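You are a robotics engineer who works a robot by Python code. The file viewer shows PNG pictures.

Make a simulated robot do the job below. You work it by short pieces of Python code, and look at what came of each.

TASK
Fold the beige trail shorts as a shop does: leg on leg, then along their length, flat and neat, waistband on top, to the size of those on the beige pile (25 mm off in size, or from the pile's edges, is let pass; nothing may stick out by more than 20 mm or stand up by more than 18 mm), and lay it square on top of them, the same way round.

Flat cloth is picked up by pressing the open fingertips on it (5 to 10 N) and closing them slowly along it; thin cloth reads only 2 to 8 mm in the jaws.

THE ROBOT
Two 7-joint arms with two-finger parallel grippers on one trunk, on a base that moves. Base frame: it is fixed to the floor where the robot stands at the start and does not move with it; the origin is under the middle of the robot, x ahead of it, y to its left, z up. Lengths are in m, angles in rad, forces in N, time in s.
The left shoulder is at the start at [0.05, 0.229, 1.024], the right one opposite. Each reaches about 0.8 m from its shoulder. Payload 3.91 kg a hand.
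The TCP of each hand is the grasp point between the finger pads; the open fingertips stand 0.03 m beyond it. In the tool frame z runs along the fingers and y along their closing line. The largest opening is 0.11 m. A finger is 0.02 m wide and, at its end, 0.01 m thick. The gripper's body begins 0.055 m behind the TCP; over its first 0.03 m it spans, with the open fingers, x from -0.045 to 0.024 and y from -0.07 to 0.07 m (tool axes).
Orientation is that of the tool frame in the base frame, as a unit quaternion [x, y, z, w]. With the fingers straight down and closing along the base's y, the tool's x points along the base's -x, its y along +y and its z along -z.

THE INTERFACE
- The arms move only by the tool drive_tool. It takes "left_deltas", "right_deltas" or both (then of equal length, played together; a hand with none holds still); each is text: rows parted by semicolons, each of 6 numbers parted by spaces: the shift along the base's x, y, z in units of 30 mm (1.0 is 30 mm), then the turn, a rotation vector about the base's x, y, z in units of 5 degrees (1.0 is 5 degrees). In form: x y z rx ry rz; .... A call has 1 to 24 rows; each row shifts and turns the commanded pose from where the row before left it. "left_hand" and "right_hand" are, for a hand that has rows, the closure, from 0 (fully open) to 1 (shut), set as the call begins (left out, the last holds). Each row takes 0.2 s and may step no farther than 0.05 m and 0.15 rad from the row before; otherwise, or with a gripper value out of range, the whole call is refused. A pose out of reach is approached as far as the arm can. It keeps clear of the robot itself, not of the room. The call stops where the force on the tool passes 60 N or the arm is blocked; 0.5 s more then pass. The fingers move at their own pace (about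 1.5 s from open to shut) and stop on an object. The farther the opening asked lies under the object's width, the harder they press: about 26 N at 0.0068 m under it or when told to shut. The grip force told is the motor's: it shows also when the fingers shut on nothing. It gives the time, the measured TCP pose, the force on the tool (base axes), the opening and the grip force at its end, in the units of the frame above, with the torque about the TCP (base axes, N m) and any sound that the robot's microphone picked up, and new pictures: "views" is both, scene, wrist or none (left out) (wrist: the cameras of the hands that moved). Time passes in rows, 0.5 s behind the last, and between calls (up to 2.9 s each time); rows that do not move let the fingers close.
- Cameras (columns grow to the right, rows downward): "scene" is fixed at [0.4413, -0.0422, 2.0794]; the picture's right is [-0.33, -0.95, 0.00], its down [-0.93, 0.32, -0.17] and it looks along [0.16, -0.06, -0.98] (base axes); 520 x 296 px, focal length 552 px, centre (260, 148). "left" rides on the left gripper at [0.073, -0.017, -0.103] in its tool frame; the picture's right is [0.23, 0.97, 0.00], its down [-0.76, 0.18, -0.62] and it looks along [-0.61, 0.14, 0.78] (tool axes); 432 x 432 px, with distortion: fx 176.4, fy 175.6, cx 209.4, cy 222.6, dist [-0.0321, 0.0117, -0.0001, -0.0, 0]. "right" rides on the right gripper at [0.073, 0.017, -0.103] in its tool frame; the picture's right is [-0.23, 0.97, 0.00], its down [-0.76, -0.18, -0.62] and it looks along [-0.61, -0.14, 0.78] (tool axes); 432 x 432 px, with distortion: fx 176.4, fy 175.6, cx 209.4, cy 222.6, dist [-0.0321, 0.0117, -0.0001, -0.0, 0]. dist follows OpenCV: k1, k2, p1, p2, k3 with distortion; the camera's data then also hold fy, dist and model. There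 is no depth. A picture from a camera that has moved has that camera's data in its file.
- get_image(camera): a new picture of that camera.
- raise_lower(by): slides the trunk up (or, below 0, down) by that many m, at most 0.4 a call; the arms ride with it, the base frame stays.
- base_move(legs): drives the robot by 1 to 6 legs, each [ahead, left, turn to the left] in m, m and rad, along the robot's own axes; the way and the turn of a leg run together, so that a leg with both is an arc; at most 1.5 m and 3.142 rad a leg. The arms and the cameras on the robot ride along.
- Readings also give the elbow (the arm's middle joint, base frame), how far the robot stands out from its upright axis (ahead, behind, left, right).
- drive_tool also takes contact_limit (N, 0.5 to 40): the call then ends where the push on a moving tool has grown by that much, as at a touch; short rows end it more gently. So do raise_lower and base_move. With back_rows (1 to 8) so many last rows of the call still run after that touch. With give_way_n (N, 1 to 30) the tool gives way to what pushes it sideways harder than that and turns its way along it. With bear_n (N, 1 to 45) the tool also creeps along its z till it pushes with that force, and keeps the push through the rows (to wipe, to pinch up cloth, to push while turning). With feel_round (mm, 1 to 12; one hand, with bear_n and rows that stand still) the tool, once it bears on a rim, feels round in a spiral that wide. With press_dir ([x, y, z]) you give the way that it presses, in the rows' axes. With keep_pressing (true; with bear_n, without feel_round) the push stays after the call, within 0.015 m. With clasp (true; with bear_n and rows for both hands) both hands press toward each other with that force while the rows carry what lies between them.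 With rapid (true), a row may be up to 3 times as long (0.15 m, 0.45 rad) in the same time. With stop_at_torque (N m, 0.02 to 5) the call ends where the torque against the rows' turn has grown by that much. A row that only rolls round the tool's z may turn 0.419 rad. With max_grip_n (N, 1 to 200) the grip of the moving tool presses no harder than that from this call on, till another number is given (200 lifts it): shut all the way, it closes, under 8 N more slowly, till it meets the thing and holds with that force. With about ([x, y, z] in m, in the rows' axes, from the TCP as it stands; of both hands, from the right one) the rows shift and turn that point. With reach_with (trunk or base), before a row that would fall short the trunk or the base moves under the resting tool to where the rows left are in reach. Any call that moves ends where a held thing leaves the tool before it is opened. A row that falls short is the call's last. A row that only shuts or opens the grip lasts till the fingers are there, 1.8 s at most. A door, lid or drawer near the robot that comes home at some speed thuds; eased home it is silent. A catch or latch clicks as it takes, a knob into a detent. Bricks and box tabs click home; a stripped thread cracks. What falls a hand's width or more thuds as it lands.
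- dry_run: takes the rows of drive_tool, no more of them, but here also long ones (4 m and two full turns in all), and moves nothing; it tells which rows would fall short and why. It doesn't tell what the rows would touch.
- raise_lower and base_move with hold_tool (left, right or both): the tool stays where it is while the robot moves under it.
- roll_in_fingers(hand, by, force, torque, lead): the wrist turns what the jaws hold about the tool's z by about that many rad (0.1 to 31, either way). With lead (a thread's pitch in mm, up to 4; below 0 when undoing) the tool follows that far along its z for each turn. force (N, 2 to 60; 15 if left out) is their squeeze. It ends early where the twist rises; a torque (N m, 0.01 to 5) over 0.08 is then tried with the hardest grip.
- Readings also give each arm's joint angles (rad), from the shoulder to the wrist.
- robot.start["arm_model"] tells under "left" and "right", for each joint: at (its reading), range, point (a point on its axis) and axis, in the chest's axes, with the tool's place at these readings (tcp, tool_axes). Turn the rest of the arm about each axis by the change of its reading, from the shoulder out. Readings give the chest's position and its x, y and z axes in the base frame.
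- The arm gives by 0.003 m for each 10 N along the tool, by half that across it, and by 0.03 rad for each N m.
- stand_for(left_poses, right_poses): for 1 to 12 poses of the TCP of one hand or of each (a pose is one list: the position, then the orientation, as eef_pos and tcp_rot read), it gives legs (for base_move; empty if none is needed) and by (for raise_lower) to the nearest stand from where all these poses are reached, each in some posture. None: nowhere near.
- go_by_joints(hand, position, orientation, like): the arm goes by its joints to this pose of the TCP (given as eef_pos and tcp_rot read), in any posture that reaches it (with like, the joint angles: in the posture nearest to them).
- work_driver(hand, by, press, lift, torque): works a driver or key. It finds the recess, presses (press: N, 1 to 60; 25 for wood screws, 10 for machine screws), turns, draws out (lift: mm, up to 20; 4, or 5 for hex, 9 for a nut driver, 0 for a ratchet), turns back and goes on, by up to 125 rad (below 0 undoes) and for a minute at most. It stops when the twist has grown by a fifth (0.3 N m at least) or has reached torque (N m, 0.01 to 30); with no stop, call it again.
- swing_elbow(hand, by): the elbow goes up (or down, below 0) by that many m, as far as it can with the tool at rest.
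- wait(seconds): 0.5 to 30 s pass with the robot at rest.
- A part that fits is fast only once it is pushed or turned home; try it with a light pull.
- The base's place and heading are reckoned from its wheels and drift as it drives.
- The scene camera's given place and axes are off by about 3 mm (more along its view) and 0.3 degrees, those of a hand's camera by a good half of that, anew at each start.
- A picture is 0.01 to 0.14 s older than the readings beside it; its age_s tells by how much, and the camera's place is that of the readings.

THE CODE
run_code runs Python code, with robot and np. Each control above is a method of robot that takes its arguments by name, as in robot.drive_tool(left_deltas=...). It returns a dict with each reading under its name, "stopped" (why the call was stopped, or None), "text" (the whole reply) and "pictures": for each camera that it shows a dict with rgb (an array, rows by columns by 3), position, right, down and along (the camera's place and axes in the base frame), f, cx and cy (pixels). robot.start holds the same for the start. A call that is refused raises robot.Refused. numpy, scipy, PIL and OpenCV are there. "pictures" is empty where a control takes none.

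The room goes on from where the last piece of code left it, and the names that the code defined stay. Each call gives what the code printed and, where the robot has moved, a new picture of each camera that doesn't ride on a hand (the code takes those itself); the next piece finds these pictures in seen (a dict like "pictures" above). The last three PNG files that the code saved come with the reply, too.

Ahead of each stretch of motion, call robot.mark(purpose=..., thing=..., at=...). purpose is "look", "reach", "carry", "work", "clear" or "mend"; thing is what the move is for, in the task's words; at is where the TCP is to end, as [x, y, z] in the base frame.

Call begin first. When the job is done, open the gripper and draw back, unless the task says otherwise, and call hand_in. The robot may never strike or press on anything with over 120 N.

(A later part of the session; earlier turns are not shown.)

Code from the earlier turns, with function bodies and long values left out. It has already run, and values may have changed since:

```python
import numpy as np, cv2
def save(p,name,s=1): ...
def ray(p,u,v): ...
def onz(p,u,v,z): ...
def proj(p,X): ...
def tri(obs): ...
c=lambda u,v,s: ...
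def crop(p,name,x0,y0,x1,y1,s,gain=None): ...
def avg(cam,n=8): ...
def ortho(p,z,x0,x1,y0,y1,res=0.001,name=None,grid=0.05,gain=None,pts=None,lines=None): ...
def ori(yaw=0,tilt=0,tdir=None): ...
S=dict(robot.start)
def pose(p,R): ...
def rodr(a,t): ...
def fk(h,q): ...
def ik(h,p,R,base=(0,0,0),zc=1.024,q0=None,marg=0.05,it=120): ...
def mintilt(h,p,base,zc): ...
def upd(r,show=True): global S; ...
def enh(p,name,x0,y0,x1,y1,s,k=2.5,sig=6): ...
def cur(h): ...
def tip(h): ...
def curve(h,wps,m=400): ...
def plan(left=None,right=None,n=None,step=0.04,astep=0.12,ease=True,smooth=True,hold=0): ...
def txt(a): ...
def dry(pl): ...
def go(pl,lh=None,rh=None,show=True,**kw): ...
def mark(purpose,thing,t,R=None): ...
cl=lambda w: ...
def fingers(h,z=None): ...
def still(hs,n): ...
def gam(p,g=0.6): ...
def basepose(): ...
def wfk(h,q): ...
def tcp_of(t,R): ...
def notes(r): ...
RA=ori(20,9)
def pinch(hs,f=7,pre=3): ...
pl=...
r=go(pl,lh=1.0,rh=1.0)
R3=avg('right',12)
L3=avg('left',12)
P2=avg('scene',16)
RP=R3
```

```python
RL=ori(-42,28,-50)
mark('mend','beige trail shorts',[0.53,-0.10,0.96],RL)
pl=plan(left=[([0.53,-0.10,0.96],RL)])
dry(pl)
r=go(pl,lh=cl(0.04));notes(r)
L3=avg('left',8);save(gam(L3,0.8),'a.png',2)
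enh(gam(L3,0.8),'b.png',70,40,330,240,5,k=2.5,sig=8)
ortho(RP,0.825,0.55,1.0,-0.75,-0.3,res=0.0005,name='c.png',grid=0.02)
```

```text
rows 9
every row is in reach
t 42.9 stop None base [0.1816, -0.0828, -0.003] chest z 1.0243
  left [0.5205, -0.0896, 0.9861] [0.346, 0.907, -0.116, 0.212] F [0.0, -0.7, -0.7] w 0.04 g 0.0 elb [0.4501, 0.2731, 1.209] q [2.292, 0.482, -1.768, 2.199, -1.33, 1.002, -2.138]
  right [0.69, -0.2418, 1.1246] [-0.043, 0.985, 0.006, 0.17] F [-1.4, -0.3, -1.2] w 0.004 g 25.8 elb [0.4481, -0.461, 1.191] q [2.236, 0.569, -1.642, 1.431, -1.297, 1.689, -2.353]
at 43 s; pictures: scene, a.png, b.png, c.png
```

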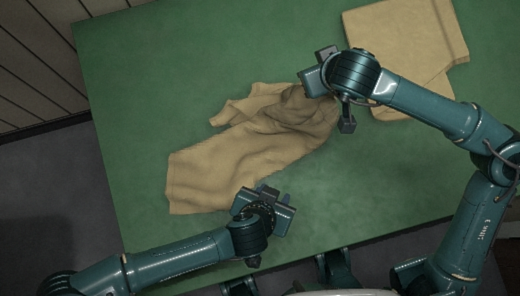

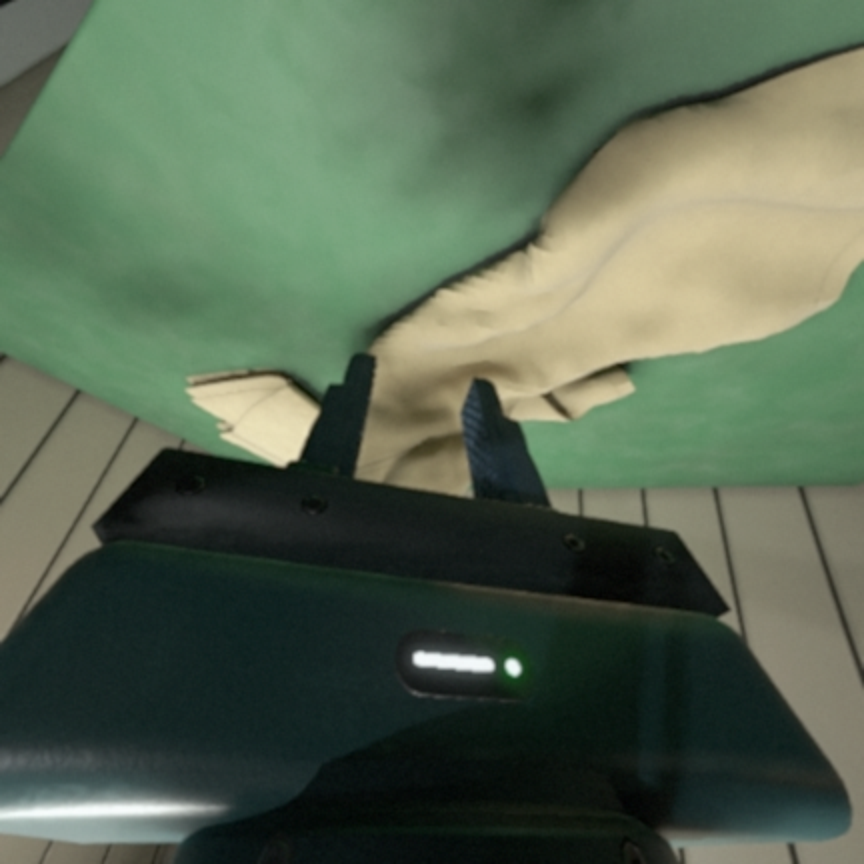

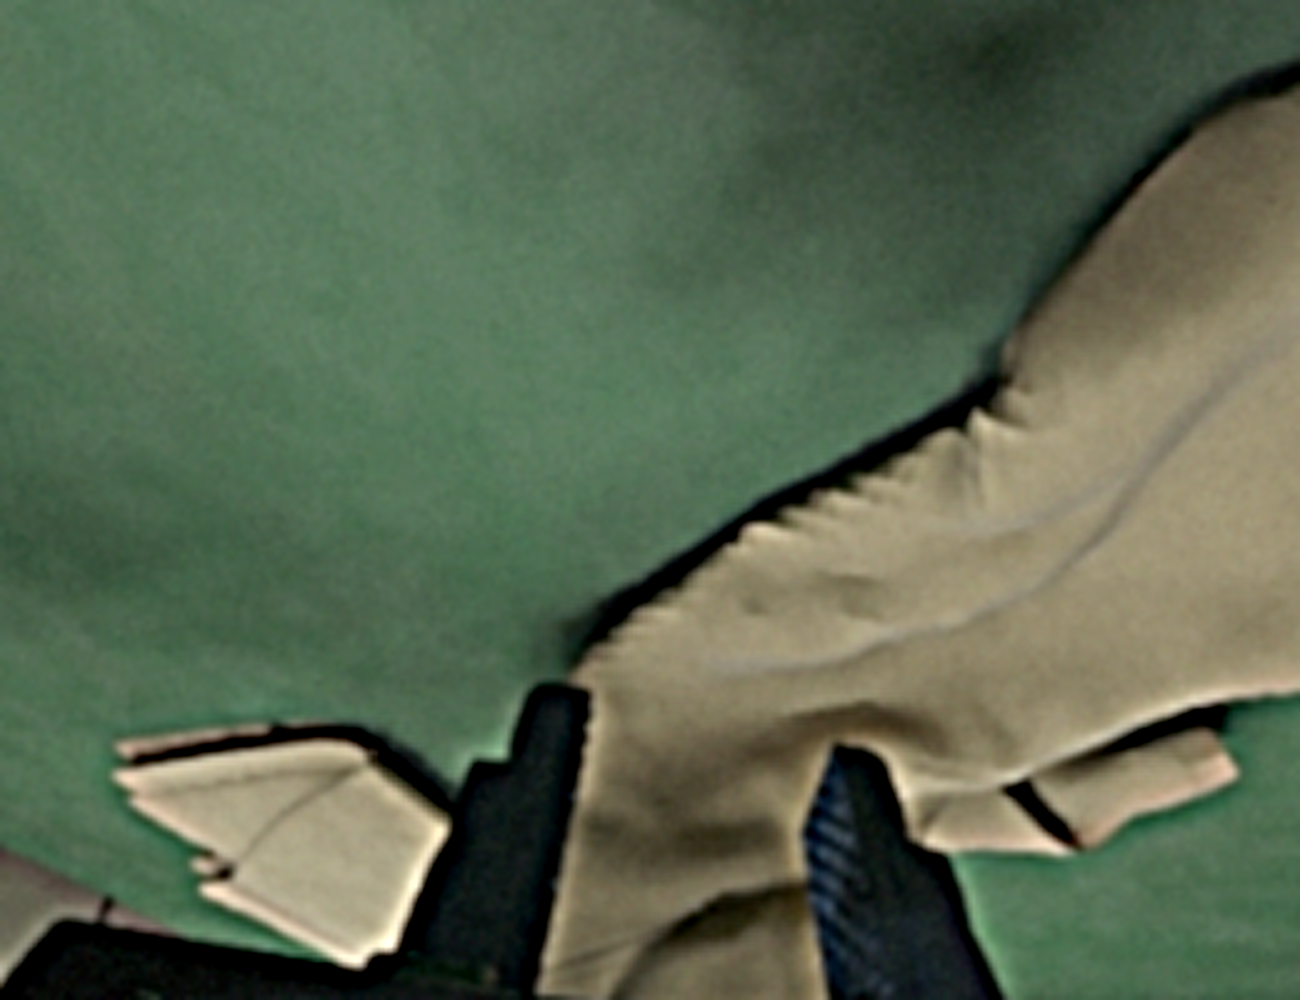

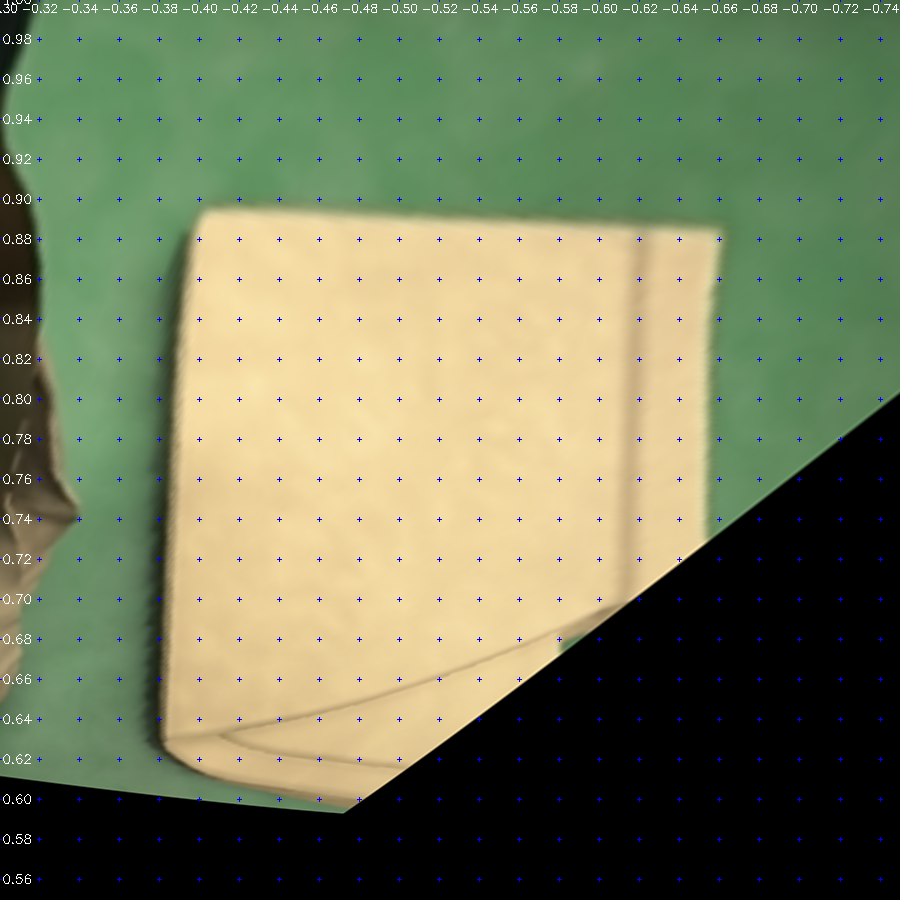

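```python
RR=ori(5,45)
mark('work','beige trail shorts',[0.72,-0.22,1.42],RR)
r=upd(robot.raise_lower(by=0.15),False);notes(r)
RL=ori(-48,68,-52)
pl=plan(left=[([0.57,0.0,1.10],RL)],right=[([0.72,-0.22,1.42],RR)],step=0.025)
dry(pl)
```

```text
rows 9
left hand would fall short: row 6, 7, 8, 9 (row 6: joint 4 at its end (1 is at the shoulder); short by 0.008 m and 0.052 rad; the last pose is in reach with the trunk moved by -0.1 m; with reach_with the robot looks for a place from which the rows are in reach)
at 46 s; pictures: scene
```

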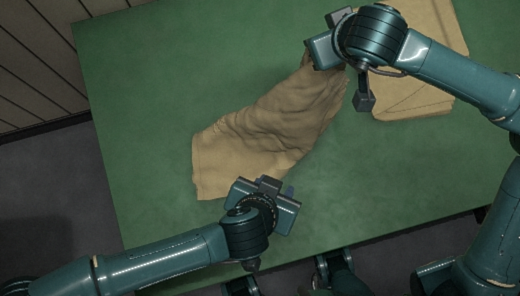

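```python
print(tip('left'),tip('right'),S['right_grip_width'],S['right_gripper_force'],S['right_contact_force'])
RL=ori(-52,66,-56)
pl=plan(left=[([0.63,0.0,1.08],RL)],right=[([0.72,-0.23,1.42],RR)],step=0.025)
dry(pl)
```

```text
[ 0.53029421 -0.09973748  1.10856438] [ 0.69996573 -0.24080991  1.24561467] 0.004 25.6 [-1.4, -0.2, -2.4]
rows 9
every row is in reach
at 49 s; pictures: scene
```

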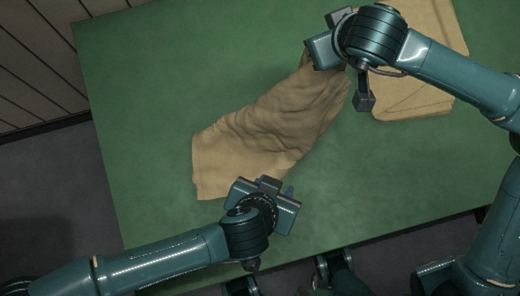

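```python
r=go(pl);notes(r)
def look(names=('left','right','scene'),g=0.8,n=6):
    global LL,RRp,SS
    for nm,f in zip(names,'abc'):
        p=avg(nm,n)
        if nm=='left': LL=p
        elif nm=='right': RRp=p
        else: SS=p
        save(gam(p,g),f+'.png',3 if nm=='scene' else 2)
look()
```

```text
t 51.0 stop None base [0.1816, -0.0828, -0.003] chest z 1.1746
  left [0.6146, 0.0228, 1.093] [0.368, 0.753, -0.273, 0.472] F [-1.0, -2.4, -0.6] w 0.04 g 0.1 elb [0.3689, 0.423, 1.221] q [1.965, 1.154, -2.028, 2.306, -1.984, 0.272, -2.566]
  right [0.6989, -0.2322, 1.4428] [-0.04, 0.924, 0.017, 0.381] F [-2.8, 0.2, -2.8] w 0.004 g 25.6 elb [0.4168, -0.4311, 1.395] q [2.445, 0.461, -1.559, 1.197, -1.466, 1.611, -2.461]
at 55 s; pictures: scene, a.png, b.png, c.png
```

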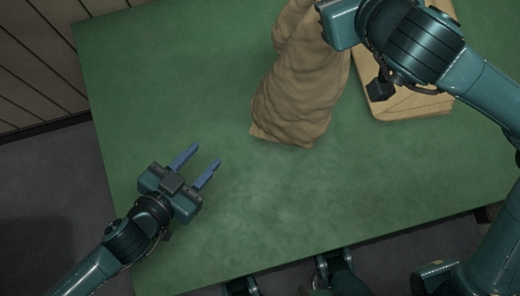

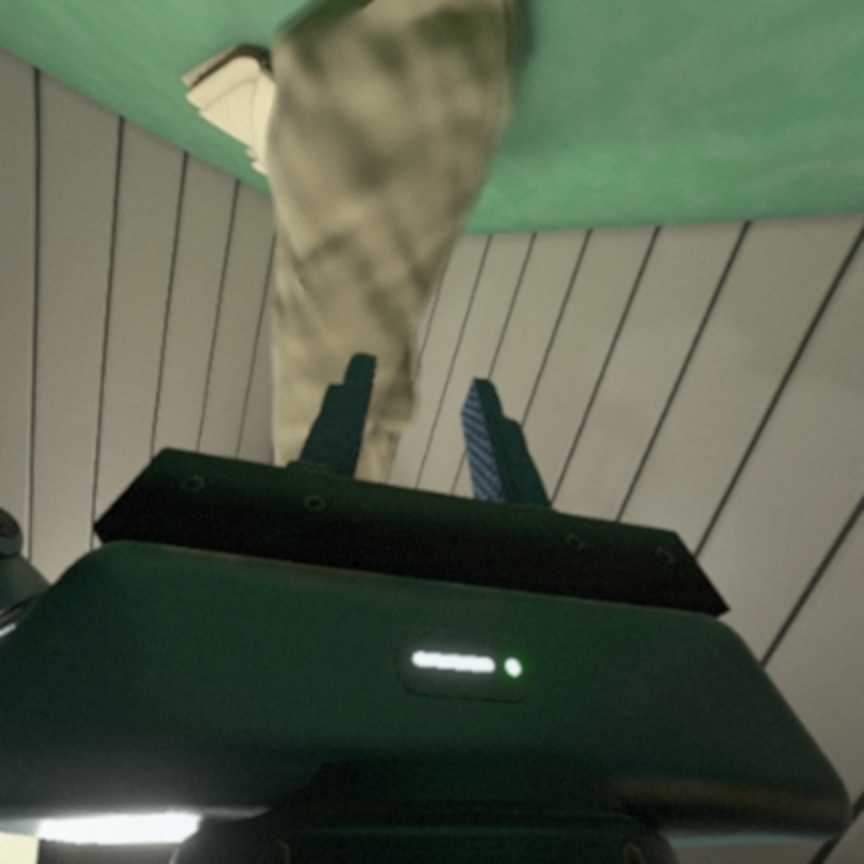

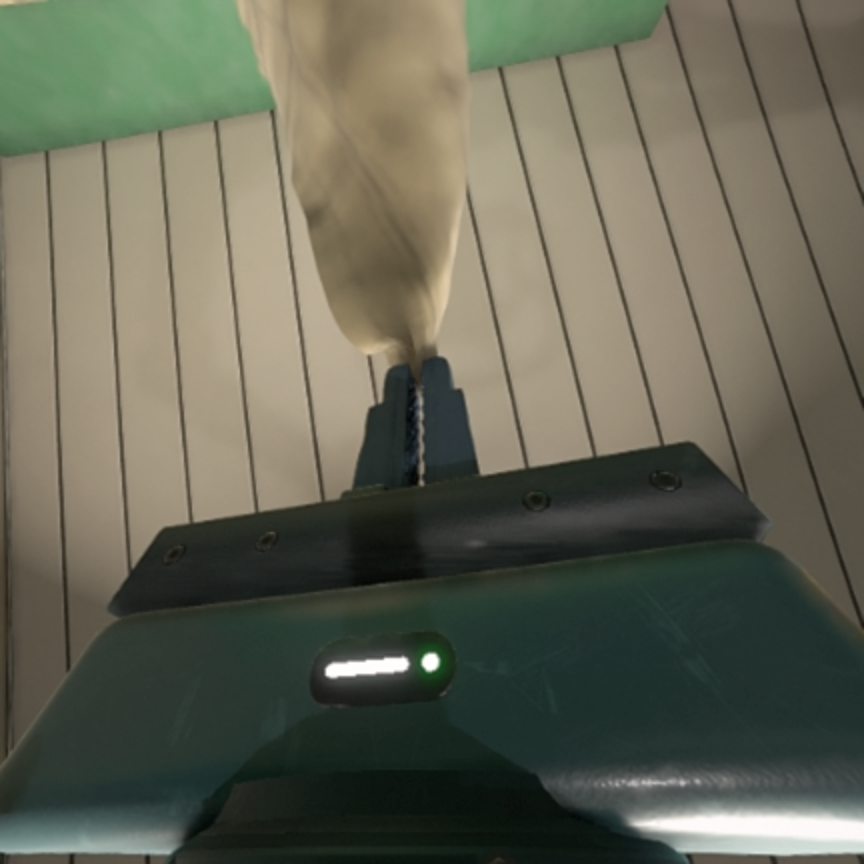

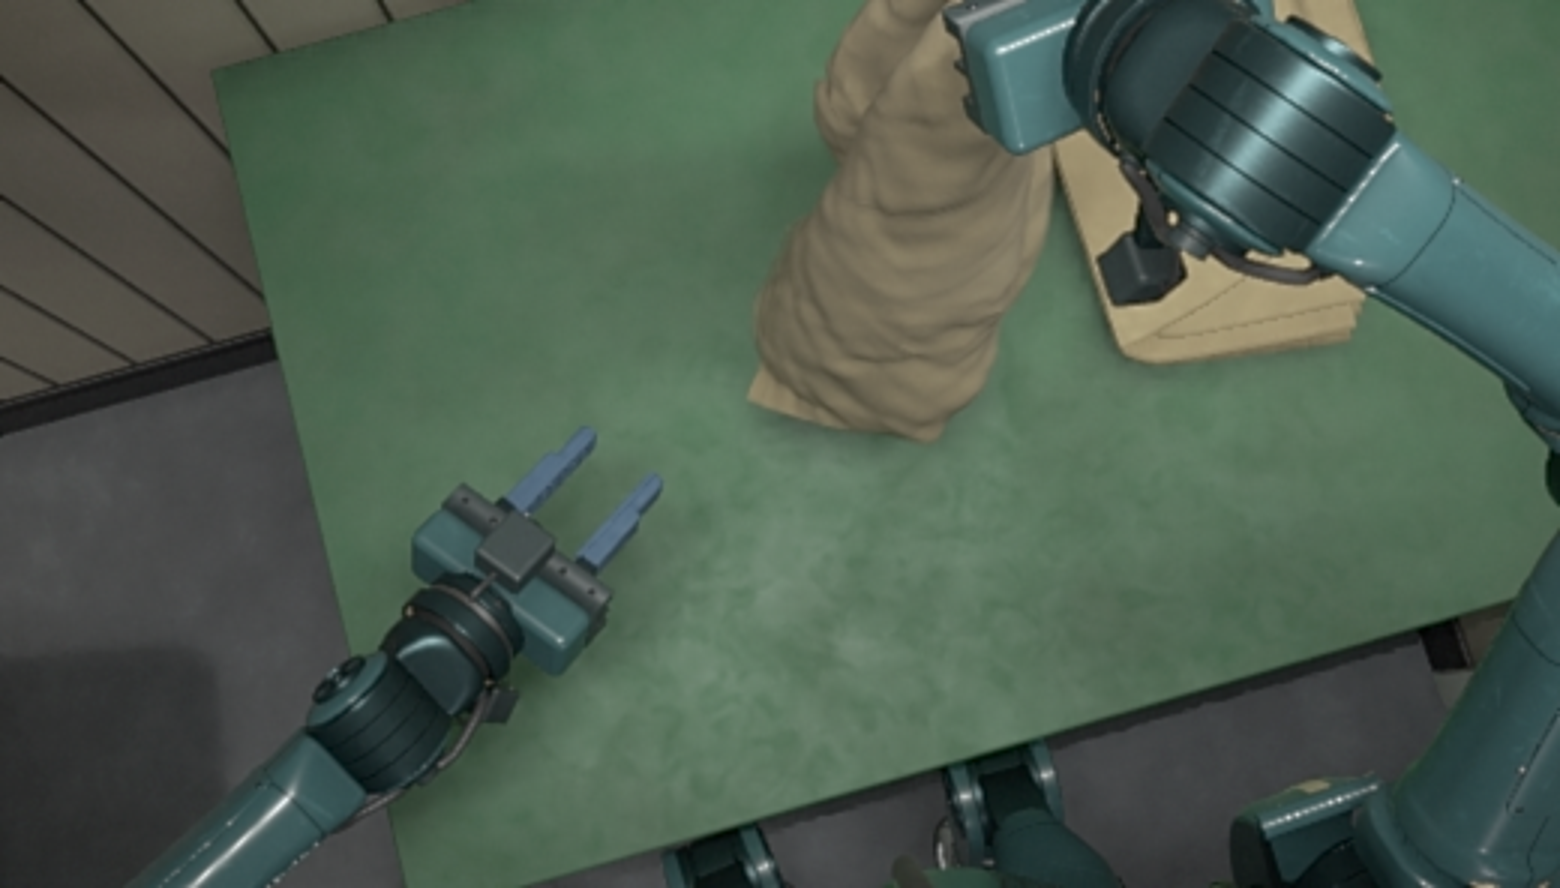

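```python
RR=ori(-115,35,8)
pl=plan(right=[([0.70,-0.22,1.46],ori(-55,40,8)),([0.69,-0.21,1.48],RR)],step=0.025,astep=0.13)
dry(pl)
```

```text
rows 18
every row is in reach
at 56 s; pictures: scene
```

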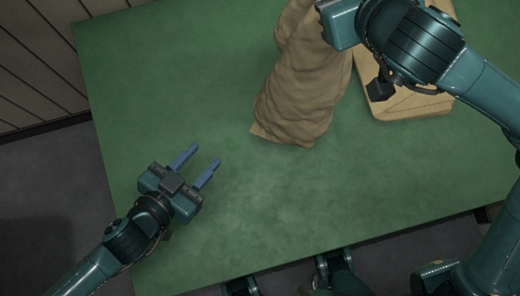

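```python
mark('work','beige trail shorts',[0.69,-0.21,1.48],RR)
r=go(pl);notes(r)
for i in range(12): robot.get_image(camera='left')
look(n=2)
```

```text
t 59.6 stop None base [0.1816, -0.0828, -0.003] chest z 1.1746
  left [0.6144, 0.0226, 1.0932] [0.368, 0.753, -0.273, 0.471] F [-1.0, -2.4, -0.7] w 0.04 g 0.0 elb [0.3689, 0.423, 1.221] q [1.965, 1.152, -2.028, 2.306, -1.984, 0.276, -2.564]
  right [0.6727, -0.2126, 1.5045] [0.805, 0.512, 0.27, 0.128] F [-2.2, -0.4, -2.8] w 0.004 g 26.0 elb [0.4071, -0.339, 1.4309] q [2.546, 0.155, -1.585, 0.607, -1.325, 1.862, -0.613]
at 62 s; pictures: scene, a.png, b.png, c.png
```

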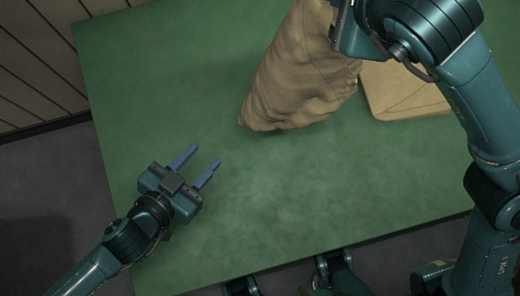

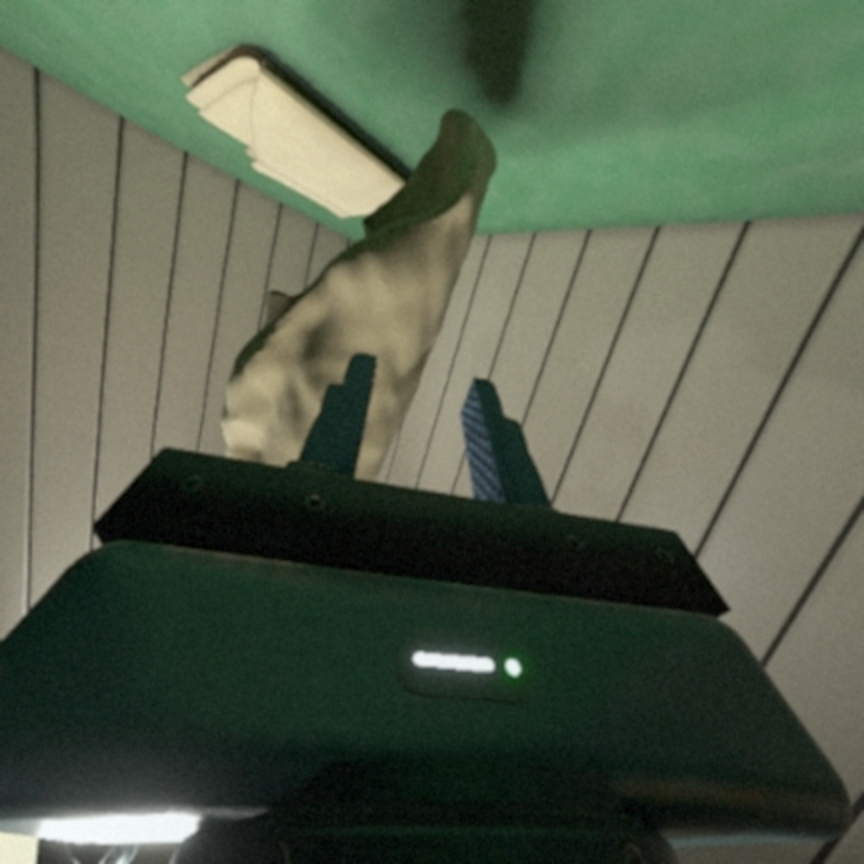

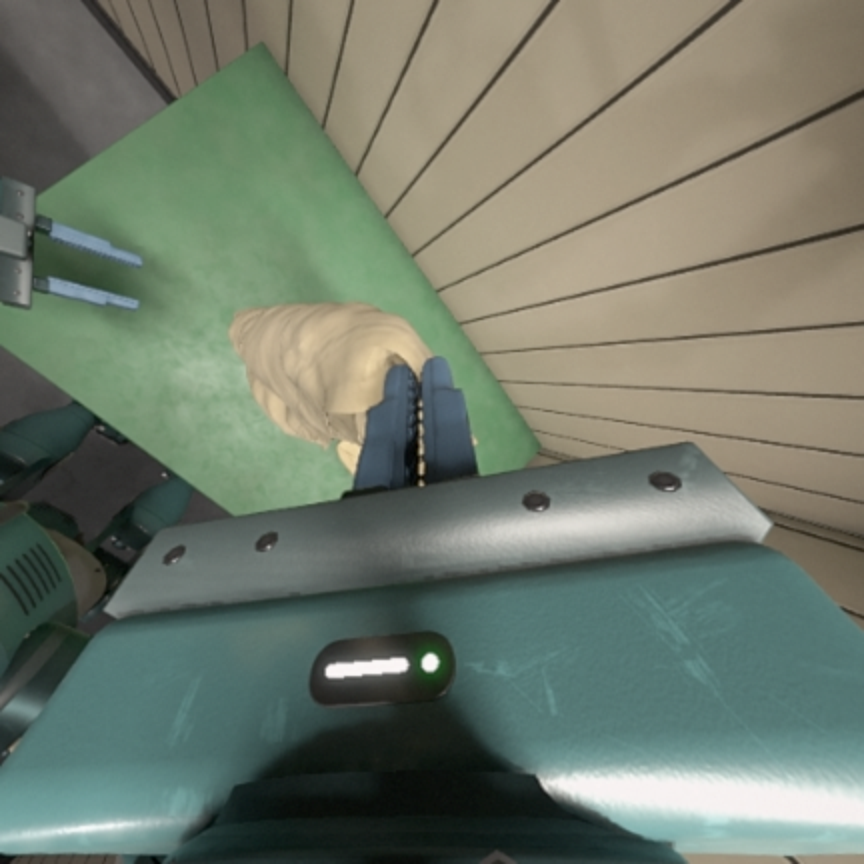

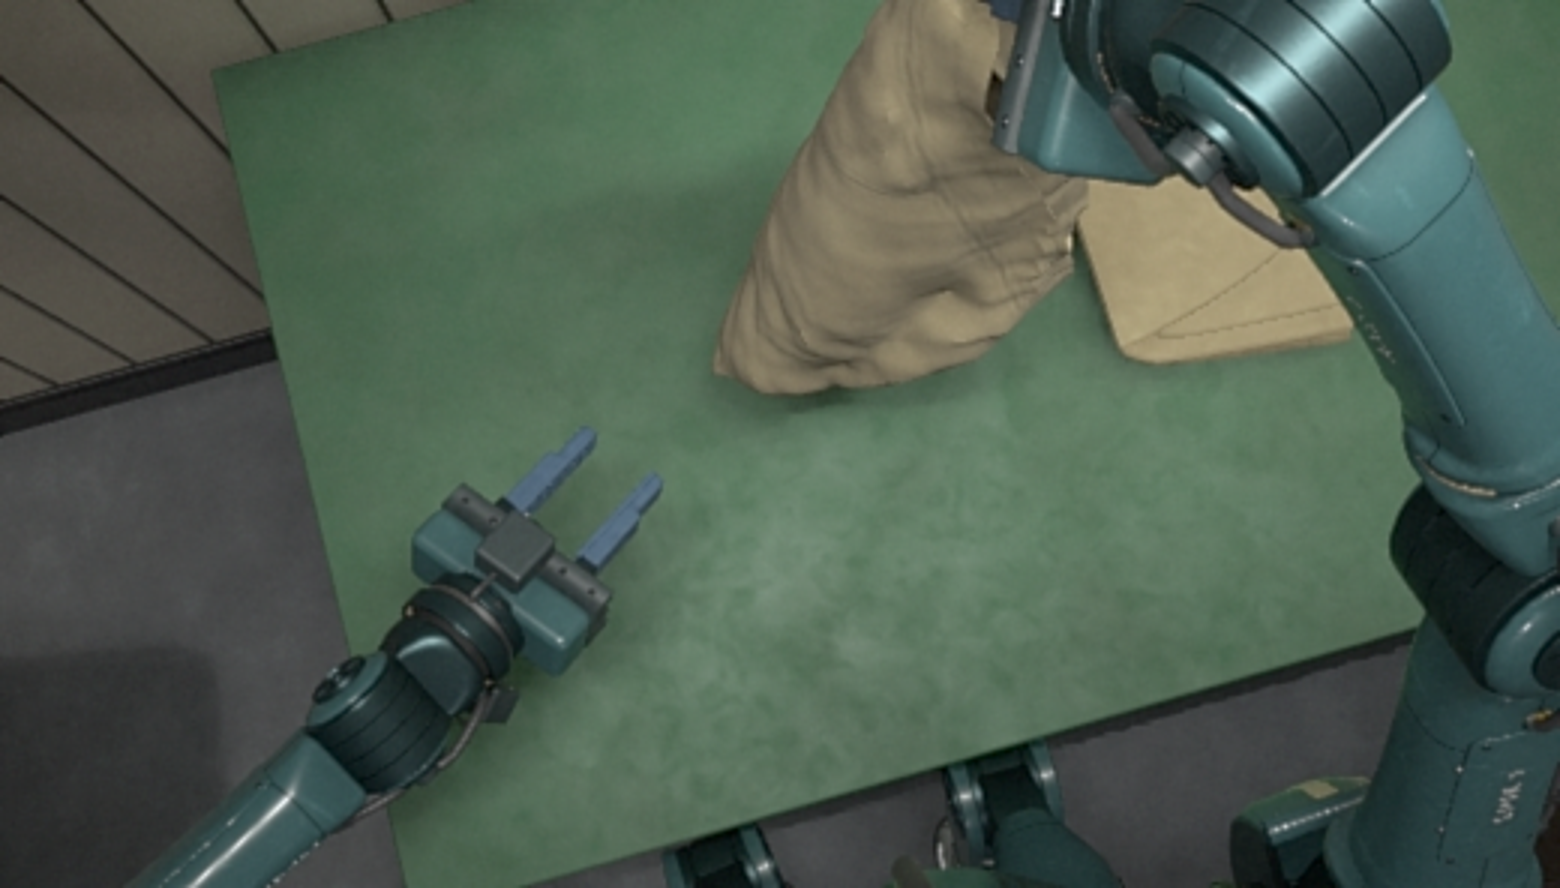

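```python
LL=avg('left',6);RRp=avg('right',6);SS=avg('scene',6)
enh(SS,'a.png',230,0,380,140,7,k=2.5,sig=6)
a=dict(LL);a['rgb']=LL['rgb']
enh(gam(LL,0.7),'b.png',95,45,260,245,5,k=2.5,sig=8)
enh(RRp,'c.png',105,140,255,250,8,k=2.5,sig=8)
print(tri([(SS,*c(1070,272,3)),(LL,*c(226,425,2)),(RRp,*c(328,447,2))]))
print(tri([(SS,*c(716,372,3)),(LL,*c(452,110,2)),(RRp,*c(230,332,2))]))
```

```text
(array([ 0.632 , -0.2769,  1.1869]), array([0.0028, 0.0011, 0.0036]))
(array([ 0.6775, -0.0842,  0.9296]), array([0.0188, 0.0061, 0.0134]))
at 62 s; pictures: a.png, b.png, c.png
```

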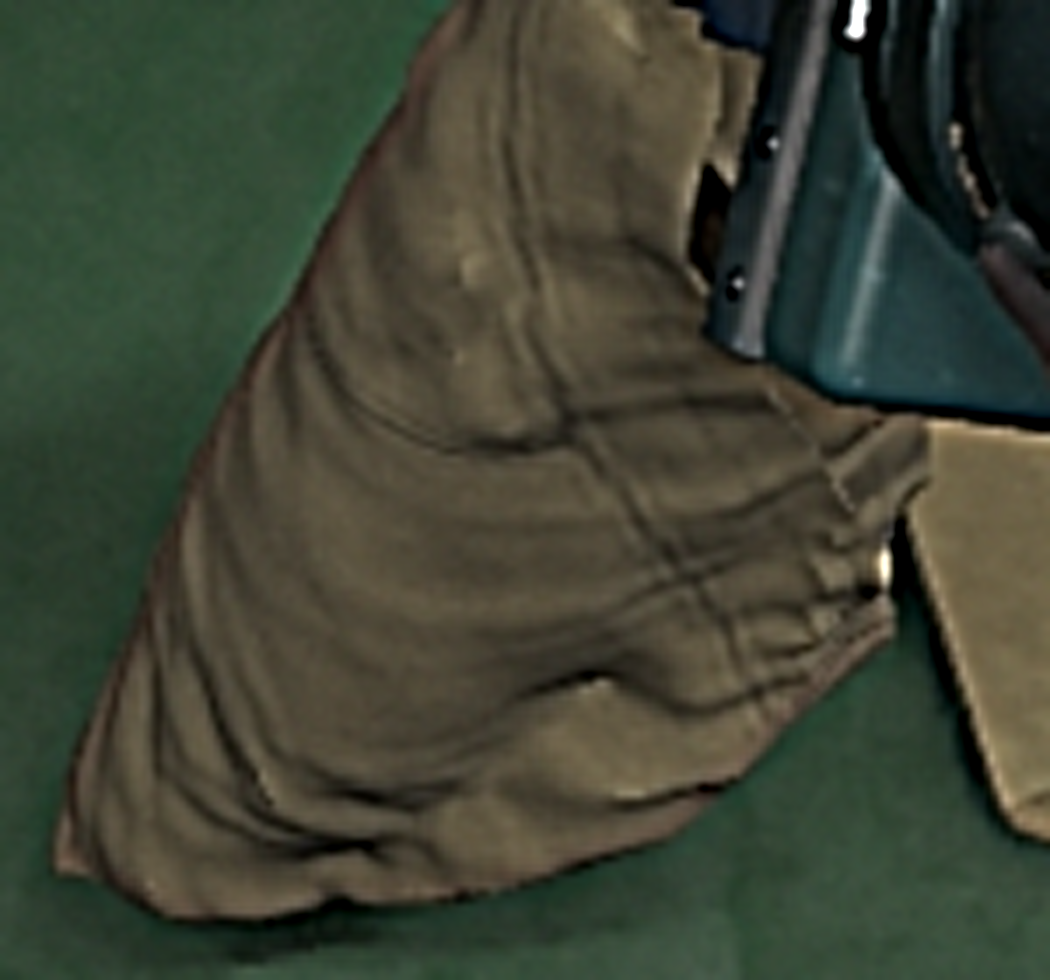

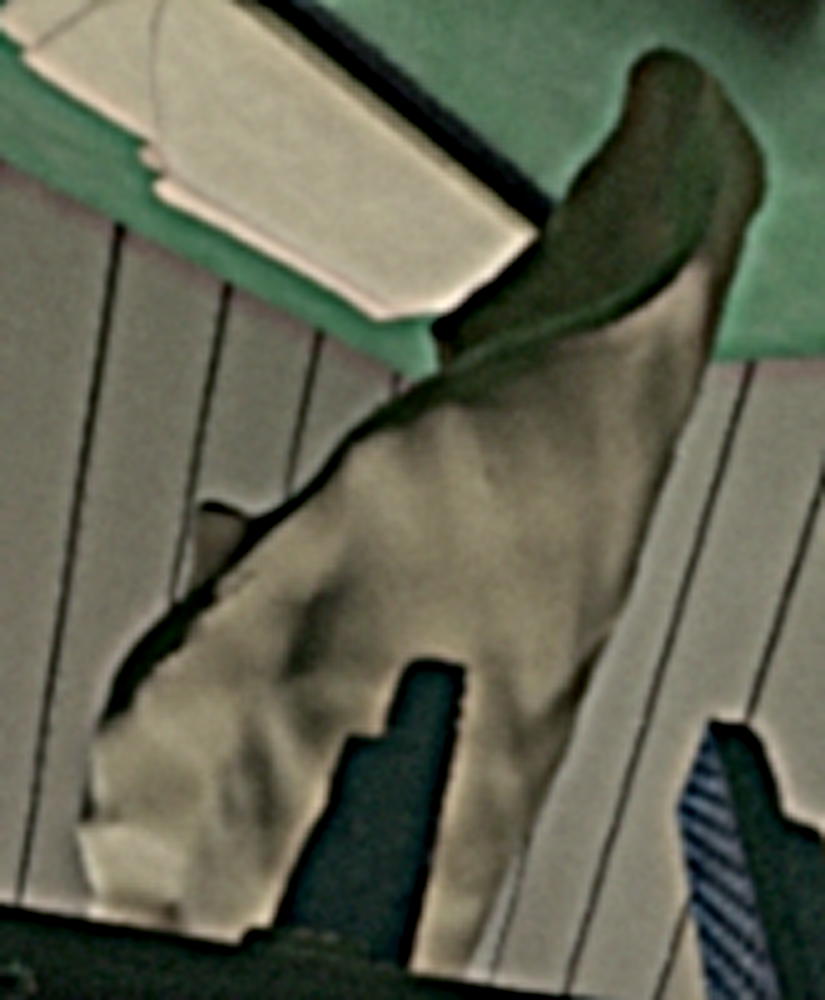

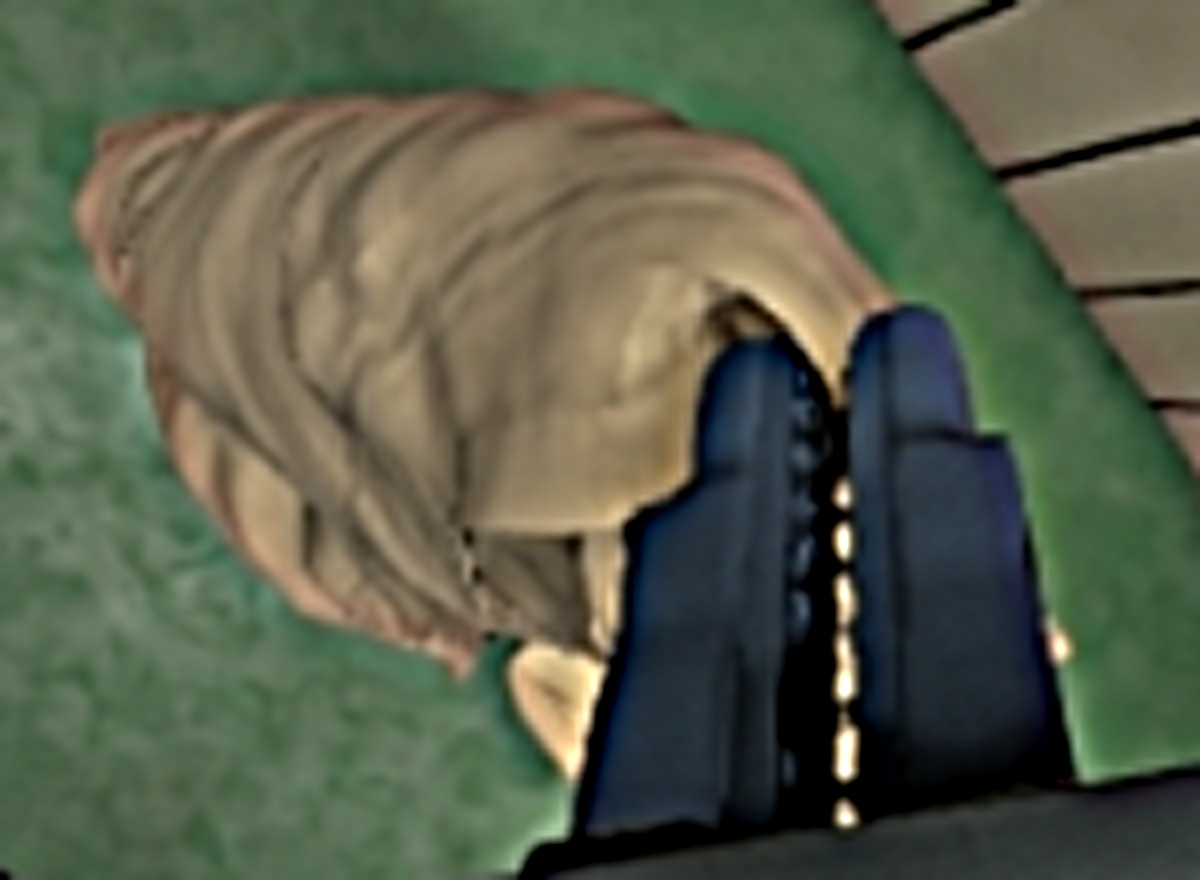

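```python
RR=ori(-220,30,8)
pl=plan(right=[([0.695,-0.22,1.44],ori(-168,32,8)),([0.70,-0.23,1.40],RR)],step=0.025,astep=0.12)
pl['left']=np.zeros_like(pl['right'])
dry(pl)
```

```text
rows 17
every row is in reach
at 62 s; pictures: scene
```

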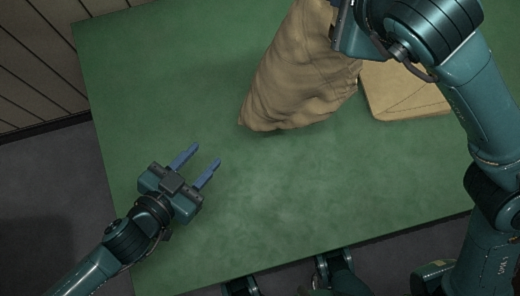

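```python
mark('work','beige trail shorts',[0.70,-0.23,1.40],RR)
r=go(pl,lh=cl(0.08));notes(r)
for i in range(16): robot.get_image(camera='left')
look(n=3)
```

```text
t 65.8 stop None base [0.1816, -0.0828, -0.003] chest z 1.175
  left [0.6145, 0.0226, 1.0931] [0.368, 0.753, -0.273, 0.471] F [-0.9, -2.4, -1.0] w 0.0799 g 0.0 elb [0.3689, 0.423, 1.221] q [1.963, 1.152, -2.026, 2.306, -1.986, 0.276, -2.562]
  right [0.685, -0.2313, 1.4248] [0.907, -0.331, 0.231, -0.121] F [-1.9, 0.0, -3.4] w 0.0036 g 26.1 elb [0.41, -0.4069, 1.4119] q [2.51, 0.379, -1.733, 1.031, -1.182, 1.723, 1.379]
at 68 s; pictures: scene, a.png, b.png, c.png
```

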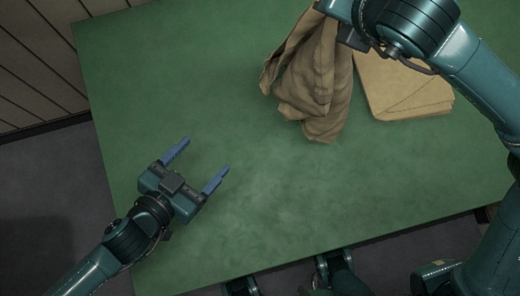

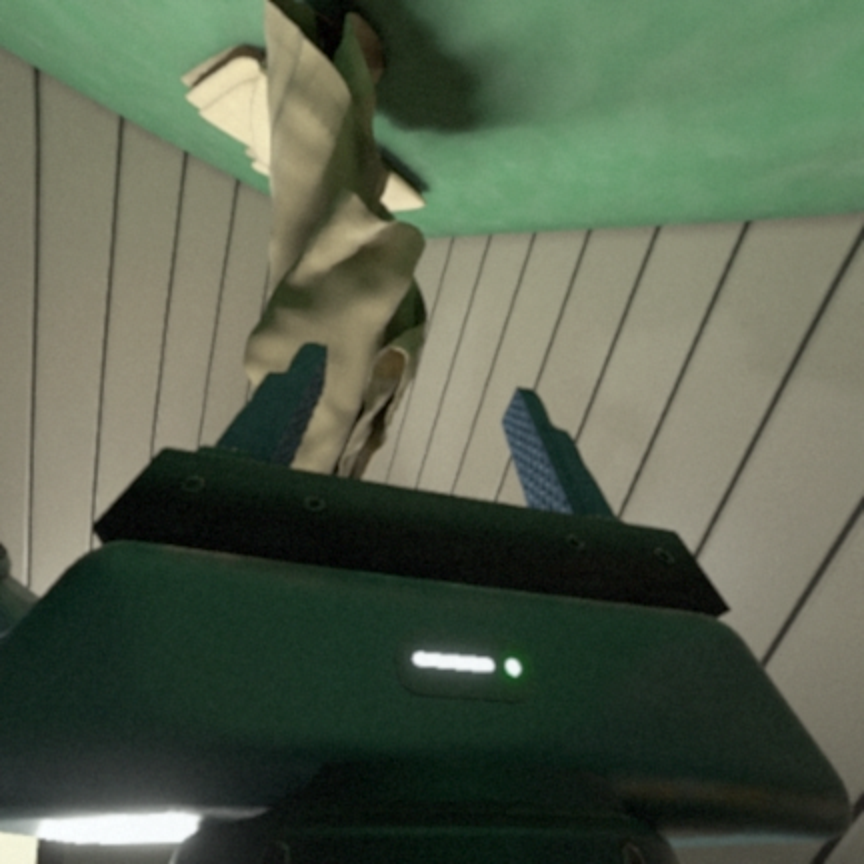

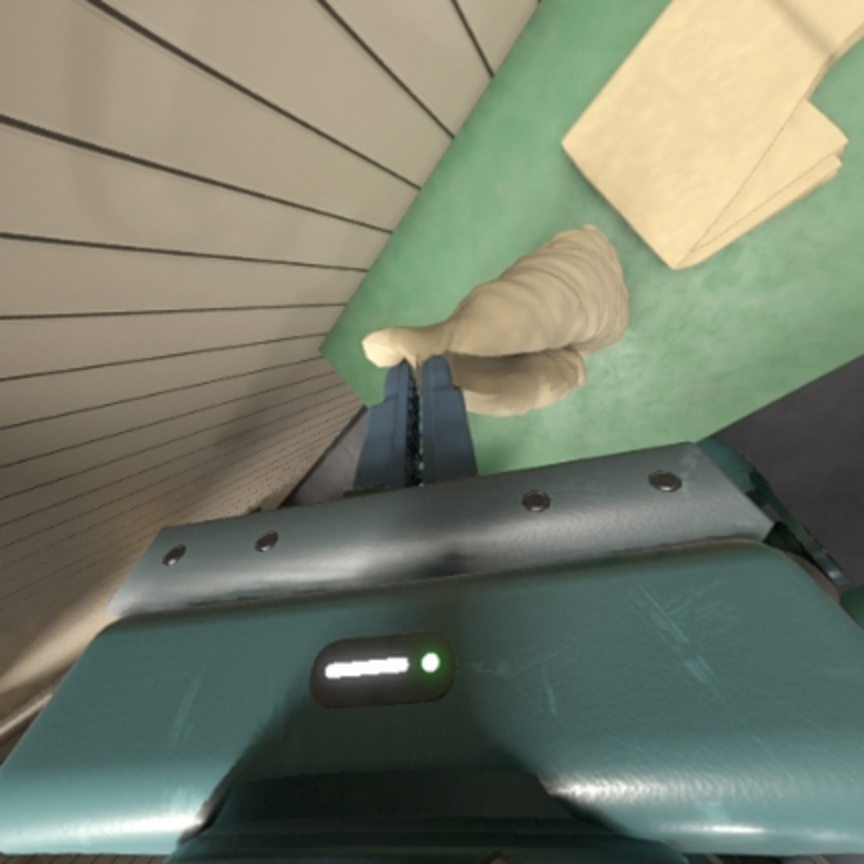

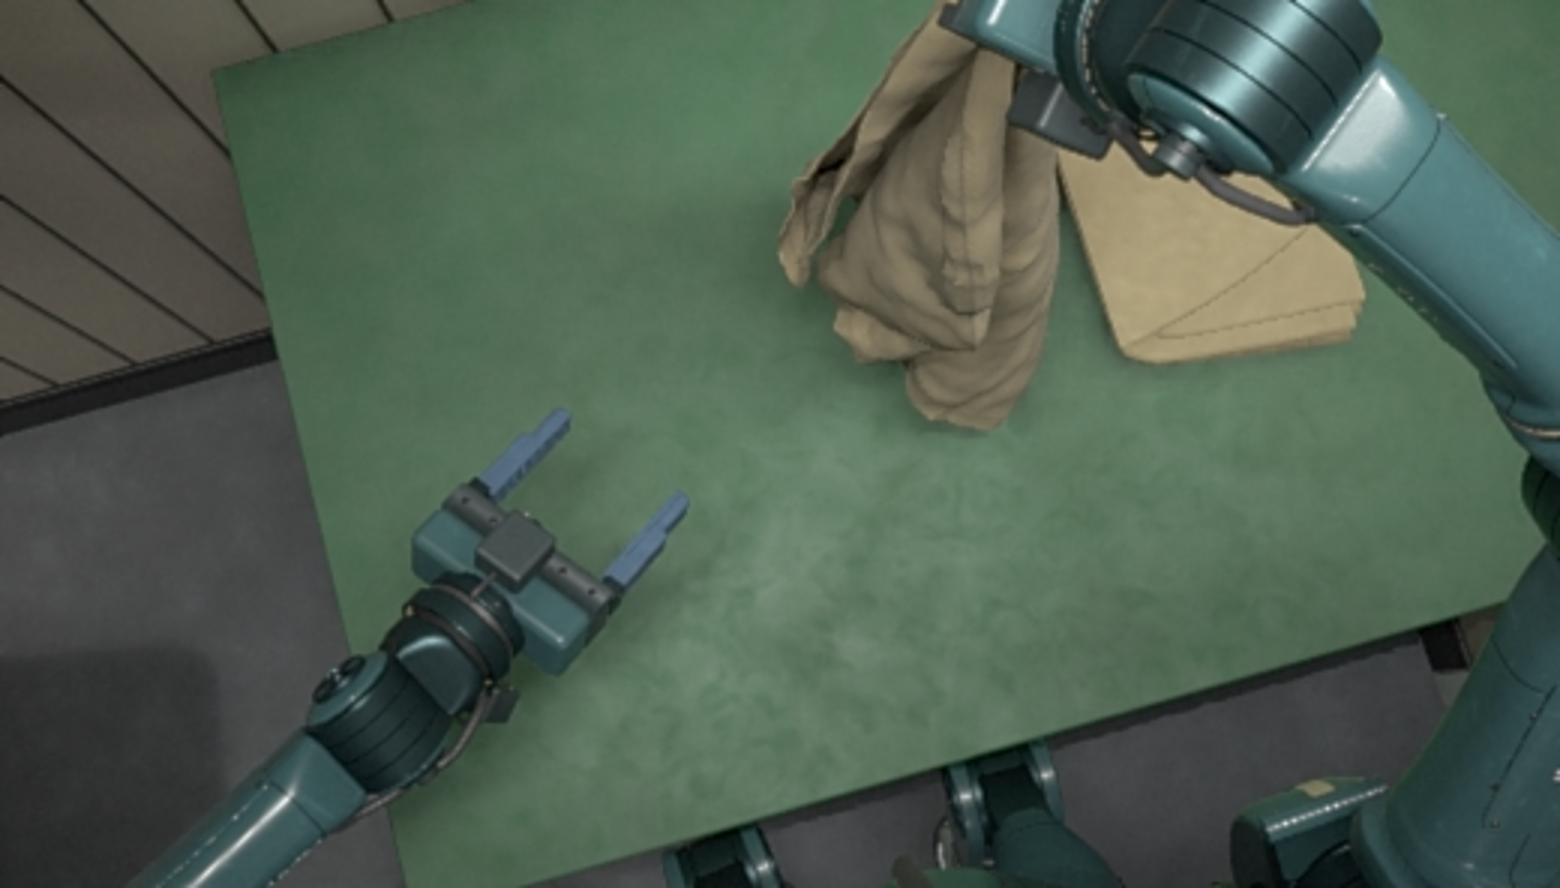

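```python
LL=avg('left',8);RRp=avg('right',6);SS=avg('scene',8)
enh(SS,'a.png',245,0,365,150,7,k=2.2,sig=6)
enh(gam(LL,0.7),'b.png',115,95,260,245,7,k=2.2,sig=8)
enh(RRp,'c.png',160,100,330,250,7,k=2.2,sig=8)
print(tri([(SS,*c(798,287,3)),(LL,*c(393,347,2))]))
print(tri([(SS,*c(783,250,3)),(LL,*c(413,365,2))]))
print(tri([(SS,*c(975,345,3)),(LL,*c(247,365,2))]))
print(tri([(SS,*c(820,275,3)),(LL,*c(420,235,2))]))
```

```text
(array([ 0.707 , -0.14  ,  1.0642]), array([0.0061, 0.0061]))
(array([ 0.7304, -0.1373,  1.0741]), array([0.0066, 0.0066]))
(array([ 0.6239, -0.2259,  1.114 ]), array([0.0032, 0.0032]))
(array([ 0.7324, -0.1698,  0.9639]), array([0.0018, 0.0018]))
at 68 s; pictures: a.png, b.png, c.png
```

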